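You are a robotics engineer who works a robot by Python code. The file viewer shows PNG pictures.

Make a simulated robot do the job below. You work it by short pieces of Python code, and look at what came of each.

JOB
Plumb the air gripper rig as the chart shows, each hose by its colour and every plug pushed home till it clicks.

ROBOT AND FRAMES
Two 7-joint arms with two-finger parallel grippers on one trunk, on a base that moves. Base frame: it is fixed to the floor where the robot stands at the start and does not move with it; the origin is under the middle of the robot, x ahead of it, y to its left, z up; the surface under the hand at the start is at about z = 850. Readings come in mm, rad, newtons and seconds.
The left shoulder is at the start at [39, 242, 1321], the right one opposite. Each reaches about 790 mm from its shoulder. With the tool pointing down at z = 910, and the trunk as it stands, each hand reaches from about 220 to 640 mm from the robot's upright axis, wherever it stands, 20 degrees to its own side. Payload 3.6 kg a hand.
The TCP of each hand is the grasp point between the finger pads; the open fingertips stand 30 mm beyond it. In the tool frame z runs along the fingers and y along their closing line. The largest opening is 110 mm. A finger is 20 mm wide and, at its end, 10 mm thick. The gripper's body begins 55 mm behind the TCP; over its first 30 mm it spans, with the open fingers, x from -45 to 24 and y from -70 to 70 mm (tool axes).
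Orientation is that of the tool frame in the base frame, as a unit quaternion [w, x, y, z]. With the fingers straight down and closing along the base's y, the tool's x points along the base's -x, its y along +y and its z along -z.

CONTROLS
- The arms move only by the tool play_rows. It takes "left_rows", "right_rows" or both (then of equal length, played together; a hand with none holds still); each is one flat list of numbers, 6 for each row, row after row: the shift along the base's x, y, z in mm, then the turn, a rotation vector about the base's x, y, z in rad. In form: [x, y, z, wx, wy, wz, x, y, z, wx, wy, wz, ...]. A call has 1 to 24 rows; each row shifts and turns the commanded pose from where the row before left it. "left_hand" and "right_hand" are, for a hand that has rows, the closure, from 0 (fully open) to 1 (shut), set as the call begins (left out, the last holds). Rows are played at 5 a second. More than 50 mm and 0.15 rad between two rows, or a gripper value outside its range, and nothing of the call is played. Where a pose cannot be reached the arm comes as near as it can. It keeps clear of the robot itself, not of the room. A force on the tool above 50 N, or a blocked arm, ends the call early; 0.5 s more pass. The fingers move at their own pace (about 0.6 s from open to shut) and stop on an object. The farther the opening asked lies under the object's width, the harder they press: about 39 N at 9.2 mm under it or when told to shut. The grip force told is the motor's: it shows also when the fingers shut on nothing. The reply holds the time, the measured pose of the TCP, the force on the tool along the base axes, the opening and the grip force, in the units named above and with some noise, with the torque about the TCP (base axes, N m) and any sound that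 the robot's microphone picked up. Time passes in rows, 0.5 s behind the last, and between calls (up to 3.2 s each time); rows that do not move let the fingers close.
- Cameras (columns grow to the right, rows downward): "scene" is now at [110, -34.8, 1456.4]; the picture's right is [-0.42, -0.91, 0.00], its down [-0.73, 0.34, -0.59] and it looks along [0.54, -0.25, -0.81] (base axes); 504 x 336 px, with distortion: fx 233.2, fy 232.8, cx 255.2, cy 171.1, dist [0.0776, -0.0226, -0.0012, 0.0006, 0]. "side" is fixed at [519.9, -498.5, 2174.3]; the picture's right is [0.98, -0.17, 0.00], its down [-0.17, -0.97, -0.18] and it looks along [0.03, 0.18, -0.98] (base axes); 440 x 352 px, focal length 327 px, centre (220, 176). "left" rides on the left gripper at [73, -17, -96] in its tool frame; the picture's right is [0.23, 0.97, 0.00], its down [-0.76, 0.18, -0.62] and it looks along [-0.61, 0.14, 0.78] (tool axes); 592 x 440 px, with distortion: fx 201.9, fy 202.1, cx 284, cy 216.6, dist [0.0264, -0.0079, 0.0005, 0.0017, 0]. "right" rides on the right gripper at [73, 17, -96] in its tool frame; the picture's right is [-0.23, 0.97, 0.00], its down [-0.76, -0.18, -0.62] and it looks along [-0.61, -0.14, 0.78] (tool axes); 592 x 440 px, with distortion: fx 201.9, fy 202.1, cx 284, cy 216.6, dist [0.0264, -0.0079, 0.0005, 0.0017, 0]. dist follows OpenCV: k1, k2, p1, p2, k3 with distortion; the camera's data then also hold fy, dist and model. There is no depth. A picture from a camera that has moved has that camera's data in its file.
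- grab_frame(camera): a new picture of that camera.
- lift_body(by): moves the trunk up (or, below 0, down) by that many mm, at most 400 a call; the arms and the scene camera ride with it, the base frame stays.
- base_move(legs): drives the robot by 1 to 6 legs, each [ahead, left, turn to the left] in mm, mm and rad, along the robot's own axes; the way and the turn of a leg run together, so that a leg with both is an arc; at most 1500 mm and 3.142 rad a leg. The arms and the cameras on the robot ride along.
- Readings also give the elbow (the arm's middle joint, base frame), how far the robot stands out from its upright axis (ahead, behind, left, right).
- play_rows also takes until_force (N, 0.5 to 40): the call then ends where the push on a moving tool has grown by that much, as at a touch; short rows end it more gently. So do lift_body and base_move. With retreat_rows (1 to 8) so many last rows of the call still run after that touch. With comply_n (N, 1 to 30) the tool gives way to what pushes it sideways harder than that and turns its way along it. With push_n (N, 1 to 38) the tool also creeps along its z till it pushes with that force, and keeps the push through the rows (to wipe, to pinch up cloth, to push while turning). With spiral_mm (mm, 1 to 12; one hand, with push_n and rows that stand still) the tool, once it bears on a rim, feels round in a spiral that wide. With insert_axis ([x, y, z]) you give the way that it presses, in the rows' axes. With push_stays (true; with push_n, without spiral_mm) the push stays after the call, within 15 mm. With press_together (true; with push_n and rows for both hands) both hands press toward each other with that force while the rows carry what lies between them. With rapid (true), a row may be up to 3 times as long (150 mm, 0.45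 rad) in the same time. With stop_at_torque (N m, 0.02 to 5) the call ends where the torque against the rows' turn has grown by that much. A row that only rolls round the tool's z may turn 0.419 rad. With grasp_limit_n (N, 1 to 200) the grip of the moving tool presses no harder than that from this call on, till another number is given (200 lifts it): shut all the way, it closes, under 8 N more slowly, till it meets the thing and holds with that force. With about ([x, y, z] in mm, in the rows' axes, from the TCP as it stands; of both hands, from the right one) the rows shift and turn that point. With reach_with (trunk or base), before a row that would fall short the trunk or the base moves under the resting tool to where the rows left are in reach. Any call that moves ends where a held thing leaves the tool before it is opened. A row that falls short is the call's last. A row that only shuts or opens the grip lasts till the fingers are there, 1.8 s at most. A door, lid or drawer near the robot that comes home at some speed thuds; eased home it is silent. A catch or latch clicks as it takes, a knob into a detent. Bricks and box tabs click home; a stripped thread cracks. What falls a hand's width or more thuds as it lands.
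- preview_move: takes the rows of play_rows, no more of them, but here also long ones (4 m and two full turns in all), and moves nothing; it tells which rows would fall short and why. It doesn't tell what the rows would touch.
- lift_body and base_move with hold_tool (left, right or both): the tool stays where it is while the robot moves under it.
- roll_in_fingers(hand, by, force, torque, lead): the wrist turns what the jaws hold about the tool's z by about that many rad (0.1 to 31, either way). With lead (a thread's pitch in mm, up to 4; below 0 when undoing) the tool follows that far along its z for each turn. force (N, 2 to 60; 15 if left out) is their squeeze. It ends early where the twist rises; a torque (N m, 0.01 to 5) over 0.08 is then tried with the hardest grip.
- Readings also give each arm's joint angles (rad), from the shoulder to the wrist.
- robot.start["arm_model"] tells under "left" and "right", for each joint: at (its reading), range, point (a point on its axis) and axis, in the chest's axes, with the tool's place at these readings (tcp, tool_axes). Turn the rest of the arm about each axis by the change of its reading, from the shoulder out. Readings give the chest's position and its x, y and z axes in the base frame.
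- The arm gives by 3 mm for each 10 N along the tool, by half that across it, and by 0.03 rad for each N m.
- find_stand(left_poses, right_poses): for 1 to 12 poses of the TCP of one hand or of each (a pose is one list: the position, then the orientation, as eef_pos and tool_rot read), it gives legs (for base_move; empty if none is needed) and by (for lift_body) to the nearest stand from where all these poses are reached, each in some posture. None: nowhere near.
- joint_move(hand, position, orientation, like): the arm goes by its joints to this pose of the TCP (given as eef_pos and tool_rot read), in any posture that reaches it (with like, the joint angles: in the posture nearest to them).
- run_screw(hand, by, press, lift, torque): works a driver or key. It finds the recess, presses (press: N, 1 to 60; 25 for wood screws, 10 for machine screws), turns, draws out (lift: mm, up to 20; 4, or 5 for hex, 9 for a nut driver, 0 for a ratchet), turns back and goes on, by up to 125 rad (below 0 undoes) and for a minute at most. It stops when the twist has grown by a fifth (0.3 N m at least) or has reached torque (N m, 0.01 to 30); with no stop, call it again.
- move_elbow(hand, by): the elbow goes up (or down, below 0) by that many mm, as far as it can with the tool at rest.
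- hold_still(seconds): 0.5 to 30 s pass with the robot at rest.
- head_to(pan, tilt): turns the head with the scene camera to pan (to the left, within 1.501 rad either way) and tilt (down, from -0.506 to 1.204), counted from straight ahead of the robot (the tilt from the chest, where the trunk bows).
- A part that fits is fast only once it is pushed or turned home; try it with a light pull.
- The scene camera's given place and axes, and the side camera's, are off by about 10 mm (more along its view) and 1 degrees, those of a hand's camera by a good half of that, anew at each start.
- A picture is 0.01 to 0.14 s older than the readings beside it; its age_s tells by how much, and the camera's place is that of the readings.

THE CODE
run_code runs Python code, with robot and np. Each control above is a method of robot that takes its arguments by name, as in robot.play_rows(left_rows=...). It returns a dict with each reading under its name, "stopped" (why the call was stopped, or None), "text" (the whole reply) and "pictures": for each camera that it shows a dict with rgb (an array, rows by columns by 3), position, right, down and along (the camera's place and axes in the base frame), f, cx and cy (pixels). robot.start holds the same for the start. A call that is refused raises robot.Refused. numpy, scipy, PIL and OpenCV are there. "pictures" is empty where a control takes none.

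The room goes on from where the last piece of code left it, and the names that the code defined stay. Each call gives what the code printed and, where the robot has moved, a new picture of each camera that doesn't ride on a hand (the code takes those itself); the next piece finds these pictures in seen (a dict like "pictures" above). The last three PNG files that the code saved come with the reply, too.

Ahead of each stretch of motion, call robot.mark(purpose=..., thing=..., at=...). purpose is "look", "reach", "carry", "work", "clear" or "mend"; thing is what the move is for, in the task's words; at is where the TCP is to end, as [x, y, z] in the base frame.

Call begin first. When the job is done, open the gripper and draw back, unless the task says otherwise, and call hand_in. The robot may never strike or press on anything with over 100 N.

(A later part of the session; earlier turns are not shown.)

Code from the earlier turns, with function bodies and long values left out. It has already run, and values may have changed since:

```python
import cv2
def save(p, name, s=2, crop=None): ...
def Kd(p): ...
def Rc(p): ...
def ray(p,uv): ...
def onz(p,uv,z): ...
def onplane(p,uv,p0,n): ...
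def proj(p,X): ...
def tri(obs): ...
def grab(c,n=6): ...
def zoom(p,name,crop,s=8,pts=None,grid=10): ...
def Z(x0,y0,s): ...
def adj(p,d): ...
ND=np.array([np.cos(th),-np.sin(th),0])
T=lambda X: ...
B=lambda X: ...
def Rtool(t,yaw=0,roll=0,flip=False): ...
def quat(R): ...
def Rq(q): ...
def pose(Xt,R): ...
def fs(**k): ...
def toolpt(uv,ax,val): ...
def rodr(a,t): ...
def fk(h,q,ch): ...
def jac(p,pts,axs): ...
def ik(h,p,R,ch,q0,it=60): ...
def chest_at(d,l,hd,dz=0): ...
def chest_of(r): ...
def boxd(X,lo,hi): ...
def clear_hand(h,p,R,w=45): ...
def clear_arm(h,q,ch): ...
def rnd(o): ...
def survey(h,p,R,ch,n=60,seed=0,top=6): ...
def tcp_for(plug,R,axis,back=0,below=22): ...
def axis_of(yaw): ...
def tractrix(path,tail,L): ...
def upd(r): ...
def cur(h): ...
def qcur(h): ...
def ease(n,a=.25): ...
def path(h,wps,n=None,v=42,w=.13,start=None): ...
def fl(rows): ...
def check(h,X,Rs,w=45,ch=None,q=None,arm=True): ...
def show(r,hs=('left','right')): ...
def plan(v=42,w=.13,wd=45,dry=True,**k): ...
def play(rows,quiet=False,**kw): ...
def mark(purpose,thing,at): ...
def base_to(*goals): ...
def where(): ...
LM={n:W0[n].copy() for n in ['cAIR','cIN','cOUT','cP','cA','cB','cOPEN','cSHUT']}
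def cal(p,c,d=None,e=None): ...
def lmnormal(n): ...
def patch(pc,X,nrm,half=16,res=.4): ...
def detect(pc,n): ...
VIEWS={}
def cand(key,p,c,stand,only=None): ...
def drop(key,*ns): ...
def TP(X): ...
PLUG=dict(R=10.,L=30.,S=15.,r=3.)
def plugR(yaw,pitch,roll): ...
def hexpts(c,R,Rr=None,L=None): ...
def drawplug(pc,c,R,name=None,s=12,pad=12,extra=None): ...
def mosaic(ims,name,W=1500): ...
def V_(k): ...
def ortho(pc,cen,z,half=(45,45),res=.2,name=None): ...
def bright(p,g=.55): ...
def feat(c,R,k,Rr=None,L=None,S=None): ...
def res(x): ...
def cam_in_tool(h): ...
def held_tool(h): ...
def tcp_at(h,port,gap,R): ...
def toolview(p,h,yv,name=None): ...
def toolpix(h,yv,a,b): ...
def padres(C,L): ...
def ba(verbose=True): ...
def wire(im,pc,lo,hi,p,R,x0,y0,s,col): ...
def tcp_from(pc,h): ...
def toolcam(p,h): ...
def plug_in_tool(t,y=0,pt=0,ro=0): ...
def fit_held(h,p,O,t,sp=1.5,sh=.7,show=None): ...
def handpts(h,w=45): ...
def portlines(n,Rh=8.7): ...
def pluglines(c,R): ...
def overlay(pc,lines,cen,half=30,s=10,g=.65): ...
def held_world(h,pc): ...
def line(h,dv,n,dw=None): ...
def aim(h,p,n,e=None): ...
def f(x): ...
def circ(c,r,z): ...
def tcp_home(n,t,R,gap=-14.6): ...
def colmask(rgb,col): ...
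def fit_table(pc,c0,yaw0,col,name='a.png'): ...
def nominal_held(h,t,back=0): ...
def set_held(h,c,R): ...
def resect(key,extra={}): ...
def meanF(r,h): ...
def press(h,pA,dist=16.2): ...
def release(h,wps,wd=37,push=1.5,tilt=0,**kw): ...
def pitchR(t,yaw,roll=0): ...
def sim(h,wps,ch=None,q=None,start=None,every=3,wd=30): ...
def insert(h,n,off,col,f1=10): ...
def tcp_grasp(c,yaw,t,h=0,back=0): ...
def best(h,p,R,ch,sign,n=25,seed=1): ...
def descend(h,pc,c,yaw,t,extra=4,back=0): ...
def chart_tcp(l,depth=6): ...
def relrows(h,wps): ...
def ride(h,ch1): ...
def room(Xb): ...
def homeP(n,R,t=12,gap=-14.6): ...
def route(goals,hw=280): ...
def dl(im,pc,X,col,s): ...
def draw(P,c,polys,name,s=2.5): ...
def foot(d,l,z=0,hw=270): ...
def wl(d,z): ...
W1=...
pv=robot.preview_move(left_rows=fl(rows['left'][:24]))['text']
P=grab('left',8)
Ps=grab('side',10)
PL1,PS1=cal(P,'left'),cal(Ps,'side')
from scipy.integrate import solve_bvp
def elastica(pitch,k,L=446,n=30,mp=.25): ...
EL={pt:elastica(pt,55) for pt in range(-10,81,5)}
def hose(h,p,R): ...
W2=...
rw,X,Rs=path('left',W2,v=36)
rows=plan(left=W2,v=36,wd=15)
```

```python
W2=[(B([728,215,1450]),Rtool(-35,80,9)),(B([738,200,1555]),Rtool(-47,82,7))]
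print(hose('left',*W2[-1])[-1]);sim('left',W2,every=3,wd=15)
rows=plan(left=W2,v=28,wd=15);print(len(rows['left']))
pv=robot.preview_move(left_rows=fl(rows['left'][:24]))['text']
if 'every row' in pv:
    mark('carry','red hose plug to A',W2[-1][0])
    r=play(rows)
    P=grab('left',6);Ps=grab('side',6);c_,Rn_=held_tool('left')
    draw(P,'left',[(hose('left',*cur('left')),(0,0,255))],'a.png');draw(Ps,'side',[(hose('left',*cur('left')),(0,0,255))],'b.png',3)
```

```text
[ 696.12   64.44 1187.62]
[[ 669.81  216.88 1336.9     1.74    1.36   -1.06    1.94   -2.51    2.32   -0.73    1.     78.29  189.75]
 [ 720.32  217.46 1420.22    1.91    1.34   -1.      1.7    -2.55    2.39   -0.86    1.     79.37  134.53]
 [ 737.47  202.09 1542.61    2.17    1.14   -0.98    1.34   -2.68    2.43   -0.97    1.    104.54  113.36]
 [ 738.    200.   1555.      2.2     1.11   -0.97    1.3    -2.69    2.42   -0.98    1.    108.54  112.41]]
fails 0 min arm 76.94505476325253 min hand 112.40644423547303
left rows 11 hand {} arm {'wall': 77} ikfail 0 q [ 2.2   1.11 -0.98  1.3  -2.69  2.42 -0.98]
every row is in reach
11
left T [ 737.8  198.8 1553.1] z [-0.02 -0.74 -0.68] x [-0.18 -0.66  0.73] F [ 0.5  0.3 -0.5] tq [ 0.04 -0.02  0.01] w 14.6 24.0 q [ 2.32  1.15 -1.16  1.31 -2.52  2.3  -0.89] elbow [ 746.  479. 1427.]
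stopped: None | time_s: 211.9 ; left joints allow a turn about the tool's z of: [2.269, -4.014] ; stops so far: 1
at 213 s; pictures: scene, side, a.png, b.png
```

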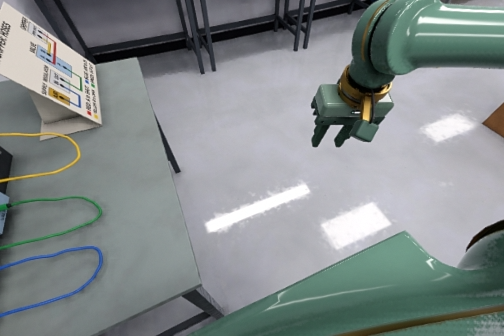

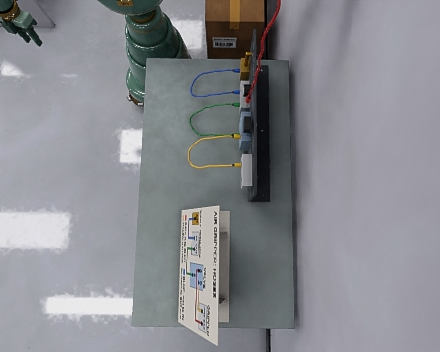

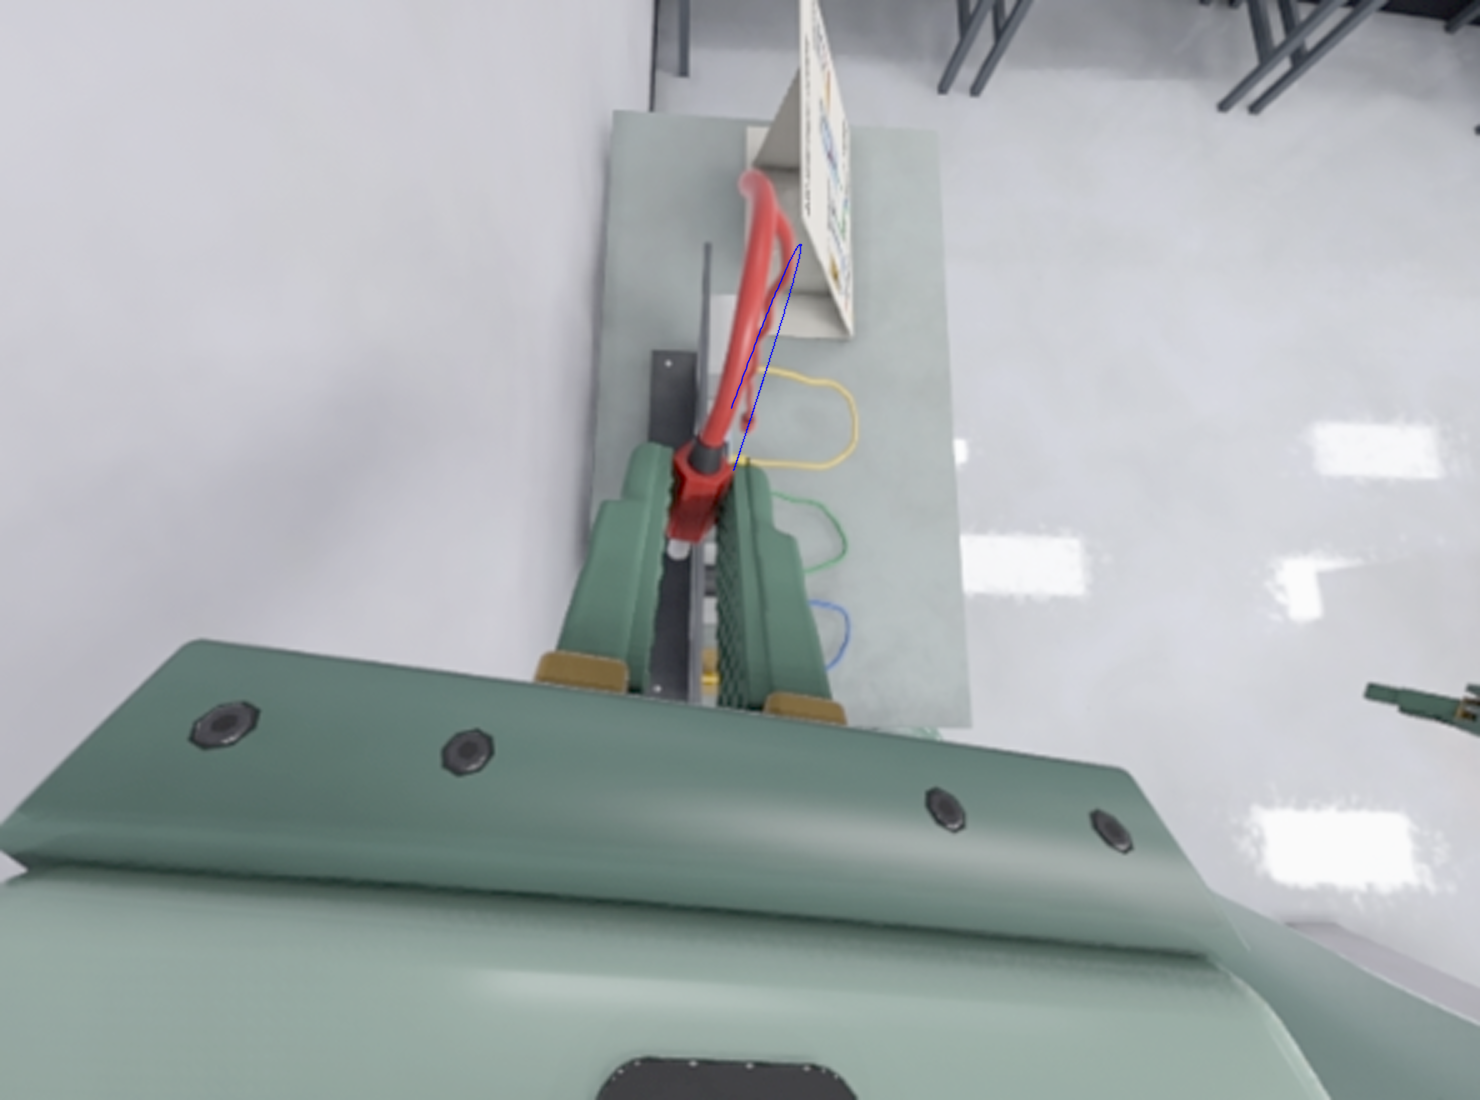

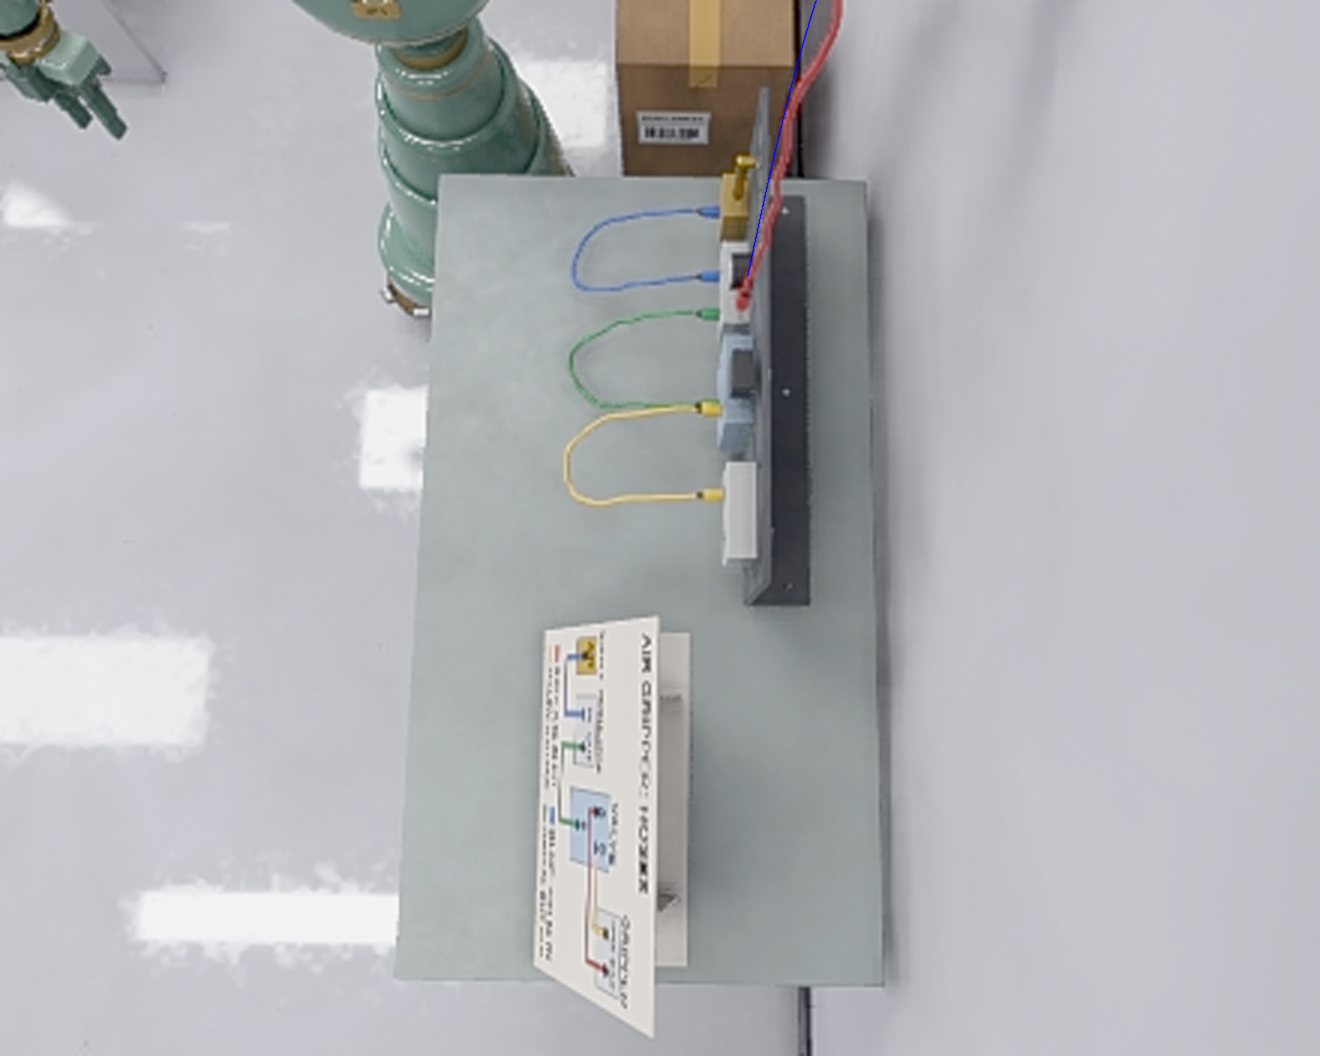

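```python
W3=[(B([620,115,1545]),Rtool(-47,72,12)),(B([525,15,1450]),Rtool(-38,62,17)),(B([492,-28,1325]),Rtool(-28,58,18))]
print(hose('left',*W3[-1])[-1]);sim('left',W3,every=3,wd=15)
rows=plan(left=W3,v=30,wd=15);print(len(rows['left']))
pv=robot.preview_move(left_rows=fl(rows['left'][:24]))['text']
if 'every row' in pv:
    mark('carry','red hose plug to A',W3[-1][0])
    r=play(rows)
    P=grab('left',6);Ps=grab('side',6);c_,Rn_=held_tool('left')
    draw(P,'left',[(hose('left',*cur('left')),(0,0,255))],'a.png');draw(Ps,'side',[(hose('left',*cur('left')),(0,0,255))],'b.png',3)
```

```text
[ 405.24 -123.42  931.65]
[[ 737.84  198.8  1553.1     2.32    1.14   -1.17    1.31   -2.52    2.3    -0.88    1.    104.07  112.69]
 [ 687.25  166.07 1551.68    2.24    1.06   -1.12    1.35   -2.49    2.23   -0.79    1.    118.03  160.39]
 [ 594.74   91.71 1535.19    2.12    0.83   -1.1     1.28   -2.47    2.09   -0.73    1.    158.55  249.12]
 [ 526.44   16.74 1452.97    1.94    0.65   -1.13    1.19   -2.48    1.93   -0.72    1.    140.08  319.39]
 [ 494.98  -23.   1349.49    1.79    0.55   -1.19    1.13   -2.52    1.84   -0.69    1.    130.4   299.91]
 [ 492.    -28.   1325.      1.75    0.54   -1.2     1.12   -2.52    1.82   -0.68    1.    129.55  284.4 ]]
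fails 0 min arm 104.06625847778662 min hand 112.69335888722276
left rows 19 hand {} arm {} ikfail 0 q [ 1.75  0.54 -1.2   1.12 -2.52  1.82 -0.68]
every row is in reach
19
left T [ 491.1  -26.9 1325.6] z [-0.02 -0.54 -0.84] x [-0.59 -0.67  0.45] F [-0.4 -0.5 -0.6] tq [-0.02 -0.01  0.02] w 14.6 24.6 q [ 1.77  0.55 -1.25  1.13 -2.47  1.79 -0.66] elbow [ 615.  312. 1372.]
stopped: None | time_s: 219.4 ; left joints allow a turn about the tool's z of: [2.443, -3.84] ; stops so far: 1
at 220 s; pictures: scene, side, a.png, b.png
```

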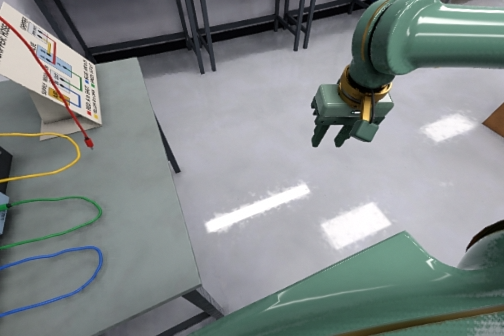

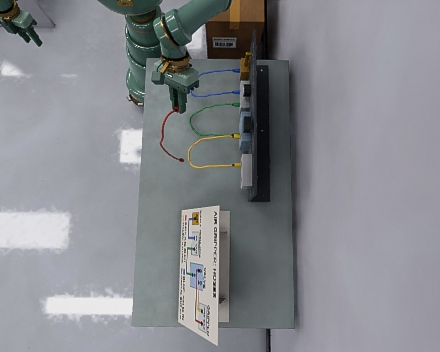

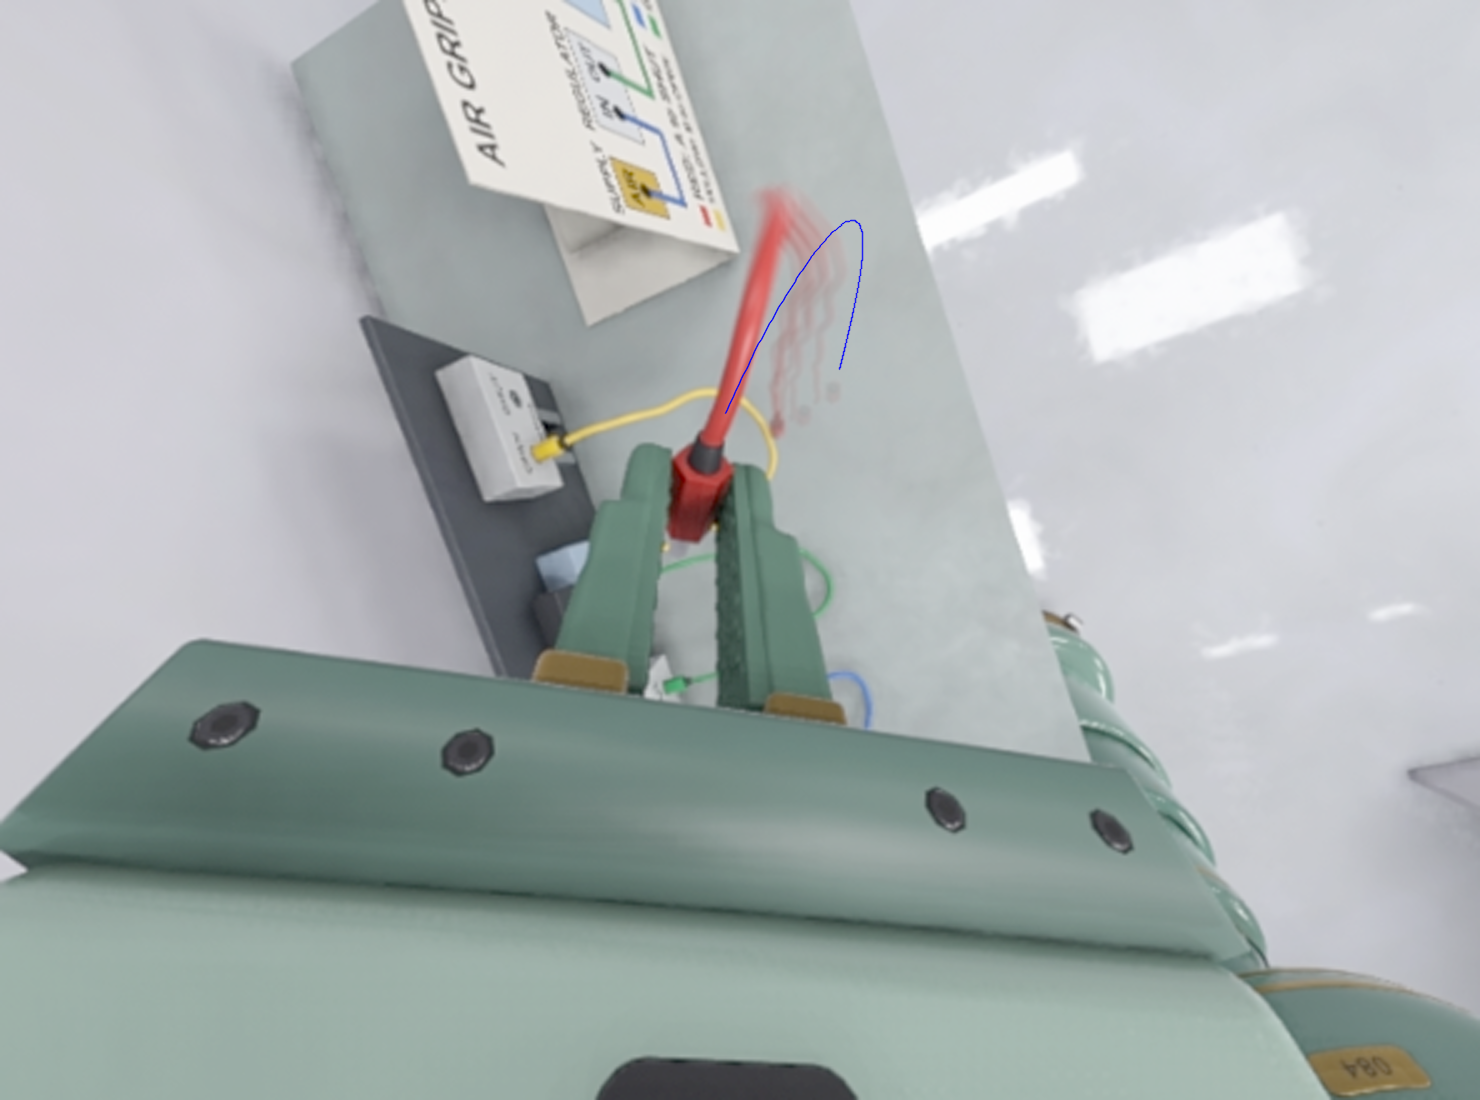

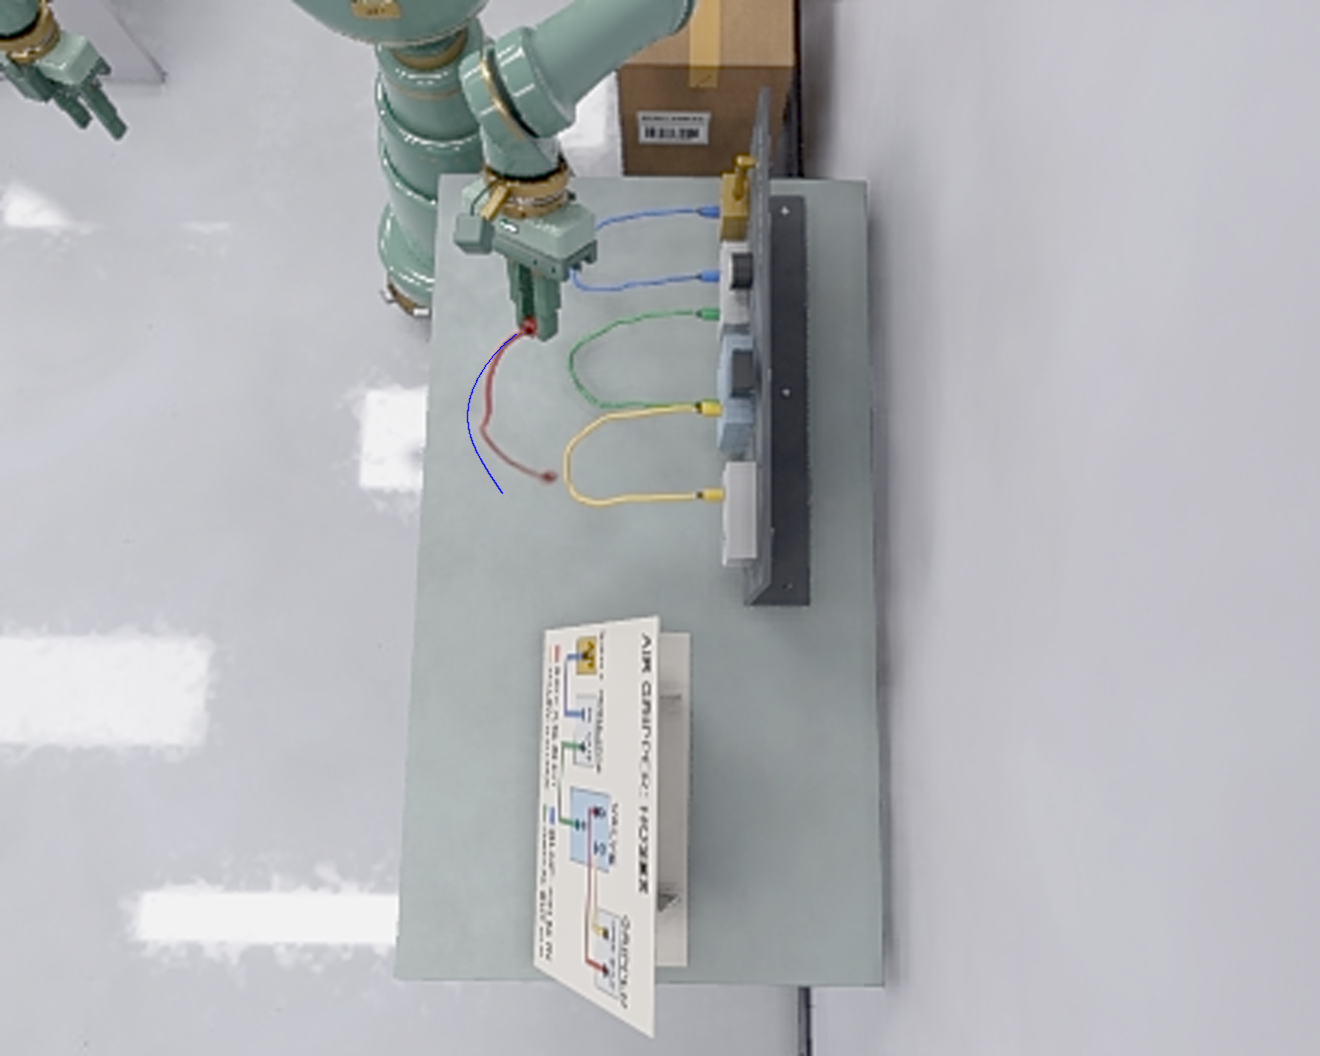

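```python
def redblob(P,crop):
    v=colmask(P['rgb'][crop[1]:crop[3],crop[0]:crop[2]],'red');v=cv2.GaussianBlur(v.astype(np.float32),(0,0),1.6);j,i=np.unravel_index(v.argmax(),v.shape);return (i+crop[0],j+crop[1])
out=[]
for i in range(14):
    a=grab('side',1);b=grab('scene',1);u=redblob(a,(150,145,200,185));w=redblob(b,(70,120,135,175))
    X=tri([(cal(a,'side'),u),(cal(b,'scene'),w)]);X=X[0] if isinstance(X,tuple) else X;out.append(T(X));print(u,w,T(X).round())
print(np.mean(out,0))
save(bright(b),'a.png',3)
```

```text
(np.int64(170), np.int64(168)) (np.int64(103), np.int64(130)) [ 416. -140.  945.]
(np.int64(169), np.int64(168)) (np.int64(103), np.int64(130)) [ 414. -140.  946.]
(np.int64(169), np.int64(168)) (np.int64(103), np.int64(130)) [ 414. -140.  946.]
(np.int64(169), np.int64(169)) (np.int64(104), np.int64(130)) [ 413. -143.  942.]
(np.int64(169), np.int64(169)) (np.int64(104), np.int64(130)) [ 413. -143.  942.]
(np.int64(169), np.int64(169)) (np.int64(104), np.int64(130)) [ 413. -143.  942.]
(np.int64(169), np.int64(169)) (np.int64(104), np.int64(129)) [ 412. -144.  945.]
(np.int64(169), np.int64(169)) (np.int64(104), np.int64(129)) [ 412. -144.  945.]
(np.int64(168), np.int64(169)) (np.int64(104), np.int64(129)) [ 410. -144.  946.]
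(np.int64(169), np.int64(169)) (np.int64(104), np.int64(129)) [ 412. -144.  945.]
(np.int64(168), np.int64(169)) (np.int64(104), np.int64(129)) [ 410. -144.  946.]
(np.int64(168), np.int64(169)) (np.int64(104), np.int64(129)) [ 410. -144.  946.]
(np.int64(168), np.int64(169)) (np.int64(104), np.int64(129)) [ 410. -144.  946.]
(np.int64(168), np.int64(169)) (np.int64(104), np.int64(129)) [ 410. -144.  946.]
[ 412.17 -142.72  944.56]
at 224 s; pictures: a.png
```

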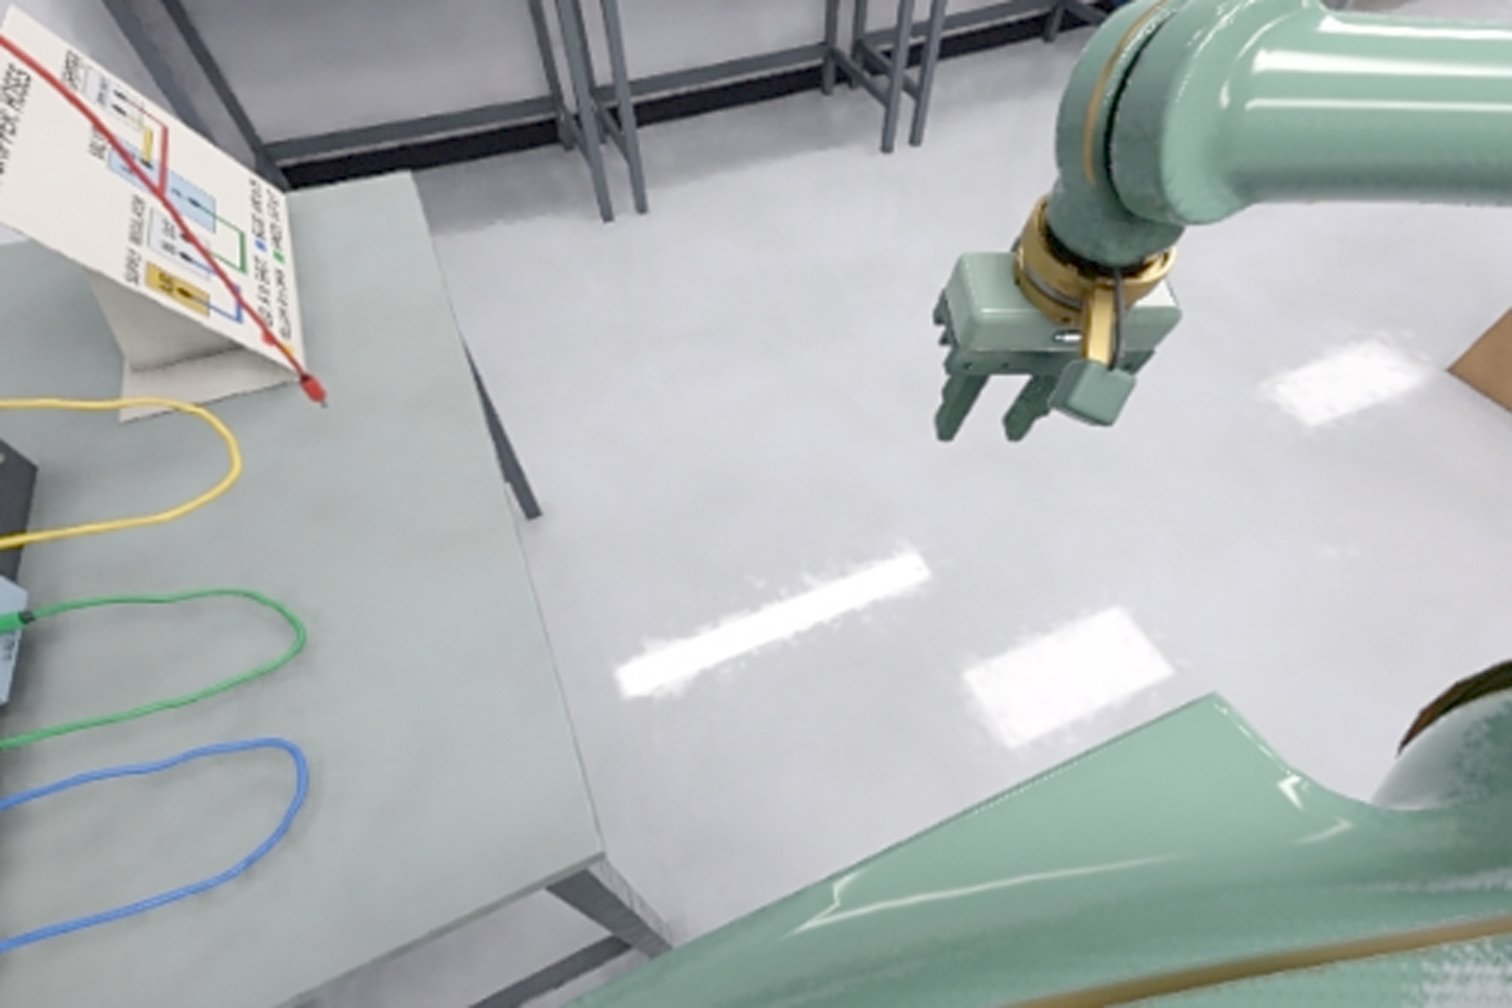

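```python
RA=Rtool(12,0,15);pA_=tcp_at('left','A',7,RA)
print(rnd(clear_hand('left',tcp_at('left','A',-14.6,RA),RA,37)))
W4=[(B([476,-42,1262]),Rtool(-24,58,18)),(B([505,10,1160]),Rtool(-8,50,17)),(B([565,48,1062]),Rtool(6,28,15)),(pA_-ND*24+[0,0,4],Rtool(12,4,15)),(pA_,RA)]
sim('left',W4,every=3,wd=15)
rows=plan(left=W4,v=30,wd=15);print(len(rows['left']))
pv=robot.preview_move(left_rows=fl(rows['left'][:24]))['text']
if 'every row' in pv and len(rows['left'])<=24:
    mark('carry','red hose plug to A',pA_)
    r=play(rows)
    P=grab('left',8);pr,c,Rp,tip=aim('left',P,'A')
    mosaic([overlay(pr,[(portlines('A',9),(0,255,255)),(pluglines(c,Rp),(255,255,255))],tip,25,12)],'a.png');save(bright(P),'b.png',2.5)
```

```text
{'panel': 21, 'blocks': 2}
[[ 491.05  -26.86 1325.6     1.77    0.55   -1.25    1.13   -2.48    1.79   -0.65    1.    130.28  285.49]
 [ 476.24  -41.81 1269.04    1.69    0.48   -1.28    1.06   -2.51    1.74   -0.61    1.    122.95  261.74]
 [ 506.75   11.7  1155.94    1.57    0.6    -1.42    1.24   -2.51    1.83   -0.68    1.    136.69  182.92]
 [ 568.62   48.59 1057.02    1.44    0.72   -1.54    1.29   -2.49    1.71   -1.      1.    119.14   96.73]
 [ 619.31   40.43 1001.      1.35    0.75   -1.56    1.18   -2.44    1.45   -1.35    1.     92.95   46.77]
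 [ 643.22   40.44  997.03    1.33    0.79   -1.55    1.15   -2.4     1.38   -1.46    1.     78.03   24.09]]
fails 0 min arm 78.02941251743121 min hand 24.09015966654249
left rows 18 hand {'panel': 42, 'blocks': 24} arm {'panel': 78} ikfail 0 q [ 1.33  0.79 -1.55  1.15 -2.4   1.38 -1.46]
every row is in reach
18
left T [645.1  41.6 996.5] z [ 0.21 -0.25 -0.95] x [-0.98 -0.06 -0.2 ] F [-0.7 -0.2  0.2] tq [-0.02 -0.    0.02] w 14.6 24.0 q [ 1.33  0.79 -1.53  1.14 -2.4   1.4  -1.48] elbow [ 678.  356. 1251.]
stopped: None | time_s: 228.4 ; left joints allow a turn about the tool's z of: [1.571, -4.712] ; stops so far: 1
port - tip [ 5.3  -0.63  0.3 ] axis [57.3   0.23  0.12]
at 228 s; pictures: scene, side, a.png, b.png
```

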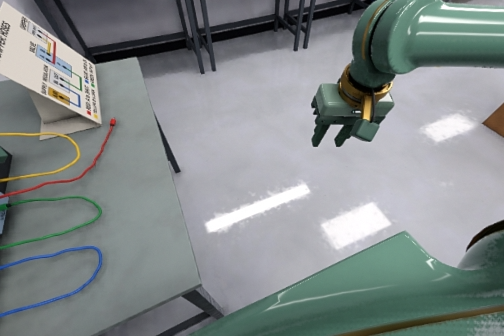

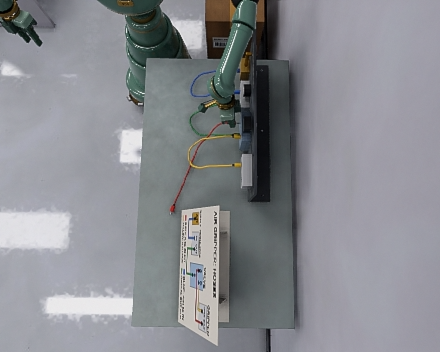

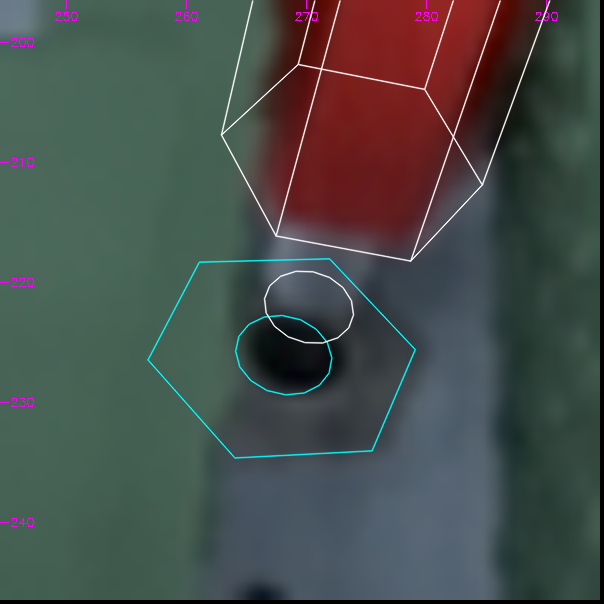

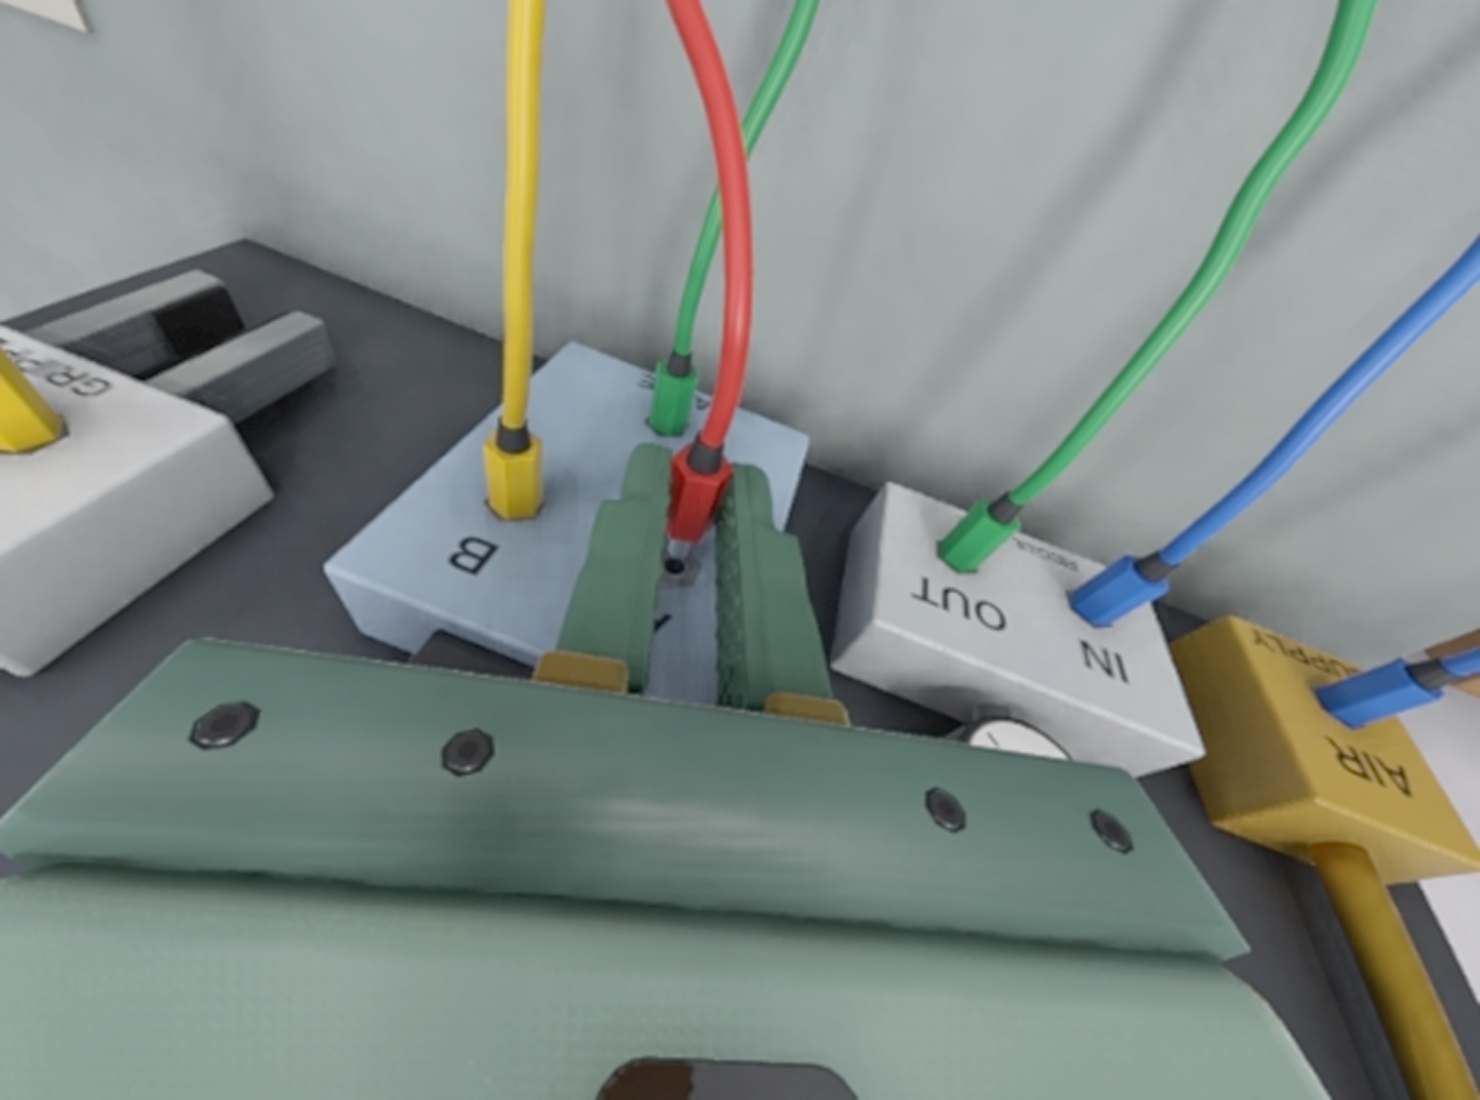

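```python
ims=[]
for n in ['B','P','OUT','IN','AIR']:
    cc=LM[n]-ND*(PLUG['L']/2);ims.append(overlay(pr,[(portlines(n,9),(0,255,255)),(pluglines(cc,plugR(0,0,0)),(255,255,255))],cc,28,8))
mosaic(ims,'a.png')
zoom(bright(P),'b.png',(255,205,290,240),24,grid=5)
```

```text
at 228 s; pictures: a.png, b.png
```

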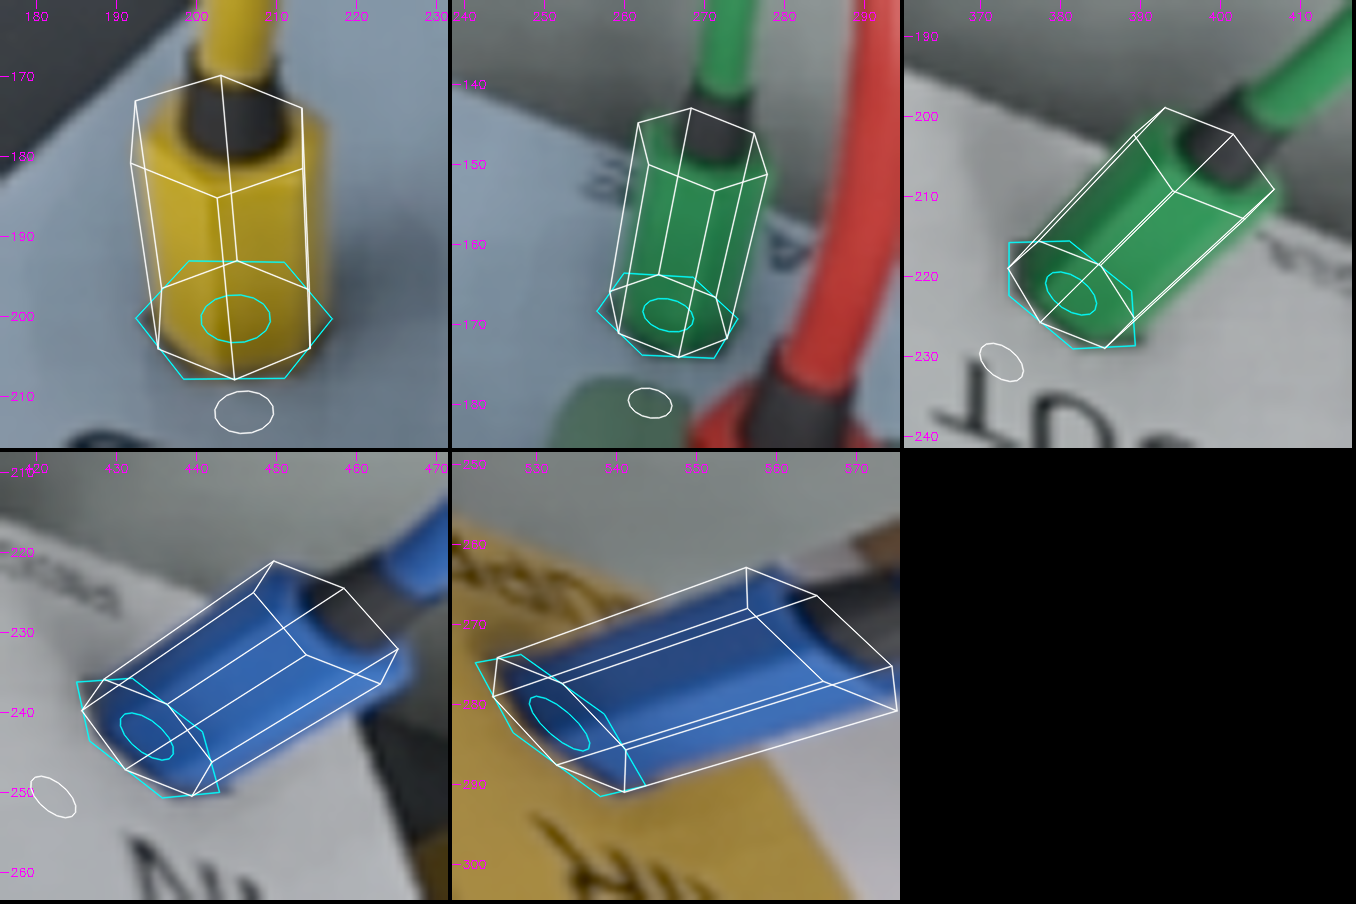

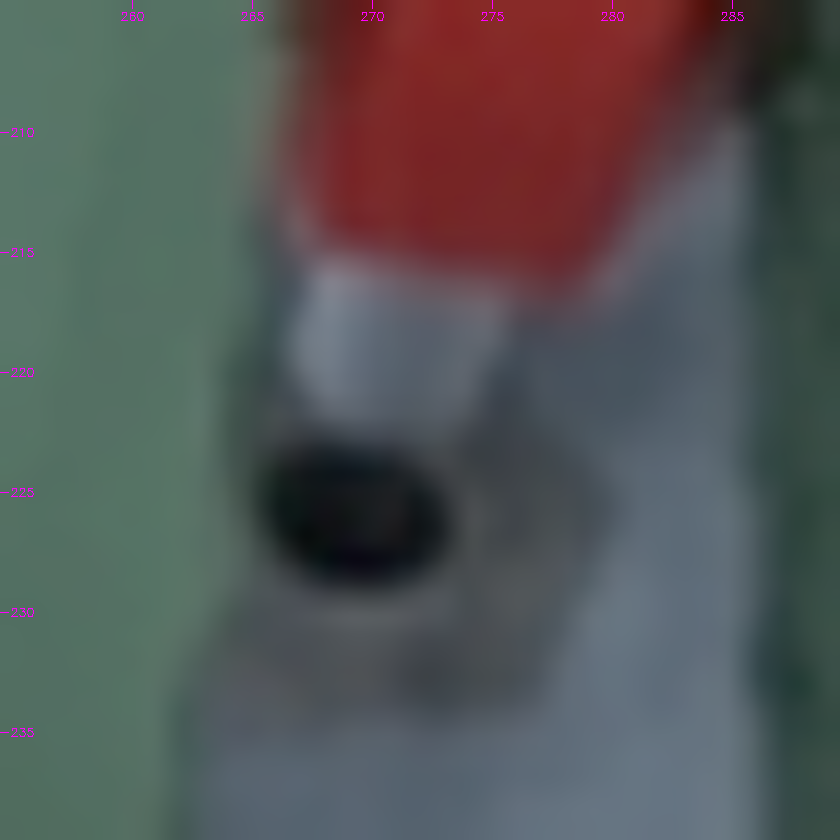

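```python
VIEWS['redA']=dict(p=P,c='left',stand='side',obs={},e=np.zeros(6))
ob={n:proj(pr,LM[n])+dd for n,dd in dict(B=(.6,-.2),P=(.9,0),OUT=(.8,.4),IN=(1.2,.5),AIR=(1,.2)).items()};ob['A']=np.array([269.2,226.0])
e=resect('redA',ob);pr2,c,Rp,tip=aim('left',P,'A',e);off=T(LM['A']-tip)+[0,.33,1.2];print(off)
ok=insert('left','A',off,'red');print(ok)
P=grab('left',6);save(bright(P),'a.png',5,(170,130,400,290))
```

```text
e [ 0.4  -0.71  0.02] [-0.04  0.02  0.04] res px 0.24727885788084336
port - tip [4.93 0.06 0.3 ] axis [57.3   0.27  0.1 ]
[4.93 0.39 1.5 ]
left T [653.2  40.6 998.4] z [ 0.21 -0.25 -0.95] x [-0.98 -0.06 -0.2 ] F [-2.6  2.4  1.5] tq [-0.    0.06  0.05] w 14.6 23.7 q [ 1.33  0.8  -1.53  1.13 -2.39  1.39 -1.5 ] elbow [ 678.  360. 1253.]
stopped: None | time_s: 229.7 ; left joints allow a turn about the tool's z of: [1.571, -4.712] ; stops so far: 1
went [ 8.06 -1.02  1.9 ]
left T [665.4  40.7 999. ] z [ 0.2  -0.25 -0.95] x [-0.98 -0.05 -0.2 ] F [-12.7   1.   -1.2] tq [ 0.05  0.26 -0.03] w 14.6 23.8 q [ 1.32  0.81 -1.52  1.11 -2.36  1.37 -1.53] elbow [ 680.  364. 1251.]
stopped: None | time_s: 232.0 ; left joints allow a turn about the tool's z of: [1.571, -4.712] ; heard: snap ; stops so far: 1
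went [20.28 -0.9   2.5 ]
left T [665.   40.7 998.6] z [ 0.22 -0.25 -0.94] x [-0.98 -0.06 -0.21] F [2.6 0.5 1.9] tq [-0.02 -0.07  0.  ] w 14.6 24.2 q [ 1.33  0.81 -1.53  1.12 -2.38  1.38 -1.51] elbow [ 683.  362. 1250.]
stopped: None | time_s: 233.5 ; left joints allow a turn about the tool's z of: [1.571, -4.712] ; stops so far: 1
pull [2.21 0.1  1.18] moved [-0.41  0.02 -0.4 ]
True
at 234 s; pictures: scene, side, a.png
```

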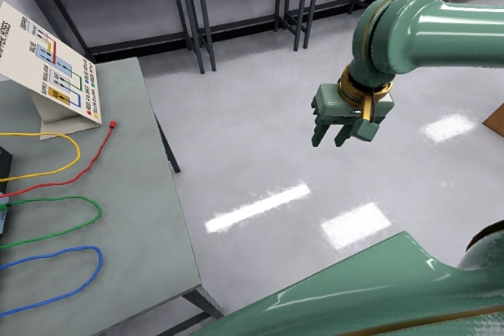

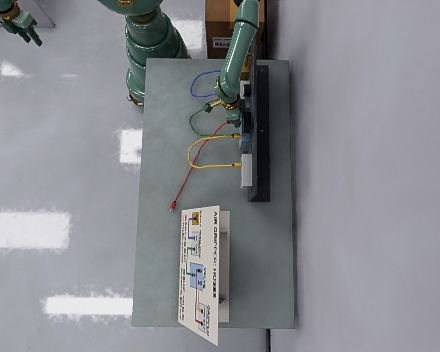

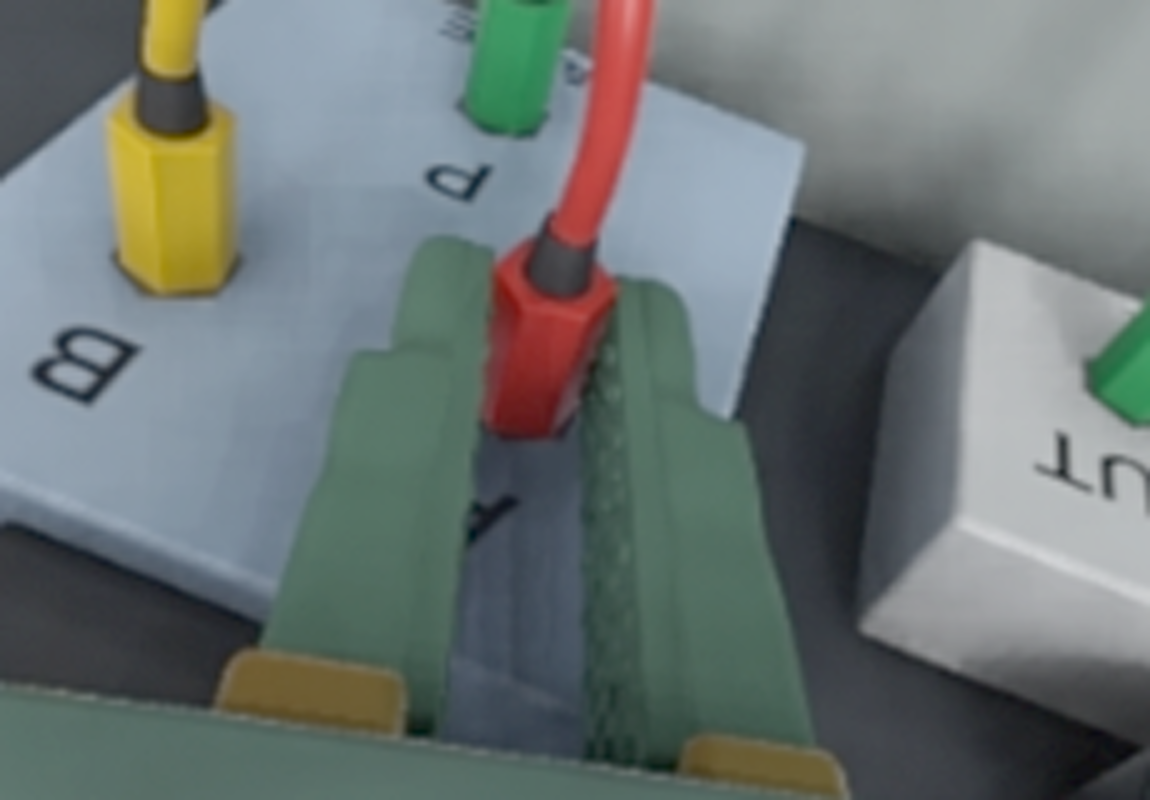

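```python
pH=cur('left')[0];rw=np.zeros((4,6));rw[0,:3]=-ND*1.5
r=play({'left':rw});print(meanF(r,'left'),T(cur('left')[0]-pH))
Ps=grab('side',10);Pn=grab('scene',10);PS2,PN2=cal(Ps,'side'),cal(Pn,'scene')
zoom(bright(Ps),'a.png',(150,110,260,230),8);zoom(bright(Pn),'b.png',(0,90,140,220),8)
```

```text
left T [664.9  40.6 998.6] z [ 0.22 -0.25 -0.94] x [-0.98 -0.06 -0.21] F [3.7 0.  2.7] tq [ 0.03 -0.1   0.03] w 14.6 24.3 q [ 1.33  0.81 -1.53  1.12 -2.39  1.38 -1.51] elbow [ 682.  363. 1250.]
stopped: None | time_s: 234.4 ; left joints allow a turn about the tool's z of: [1.571, -4.712] ; stops so far: 1
[3.7  0.8  1.78] [-0.08 -0.12  0.  ]
at 234 s; pictures: scene, side, a.png, b.png
```

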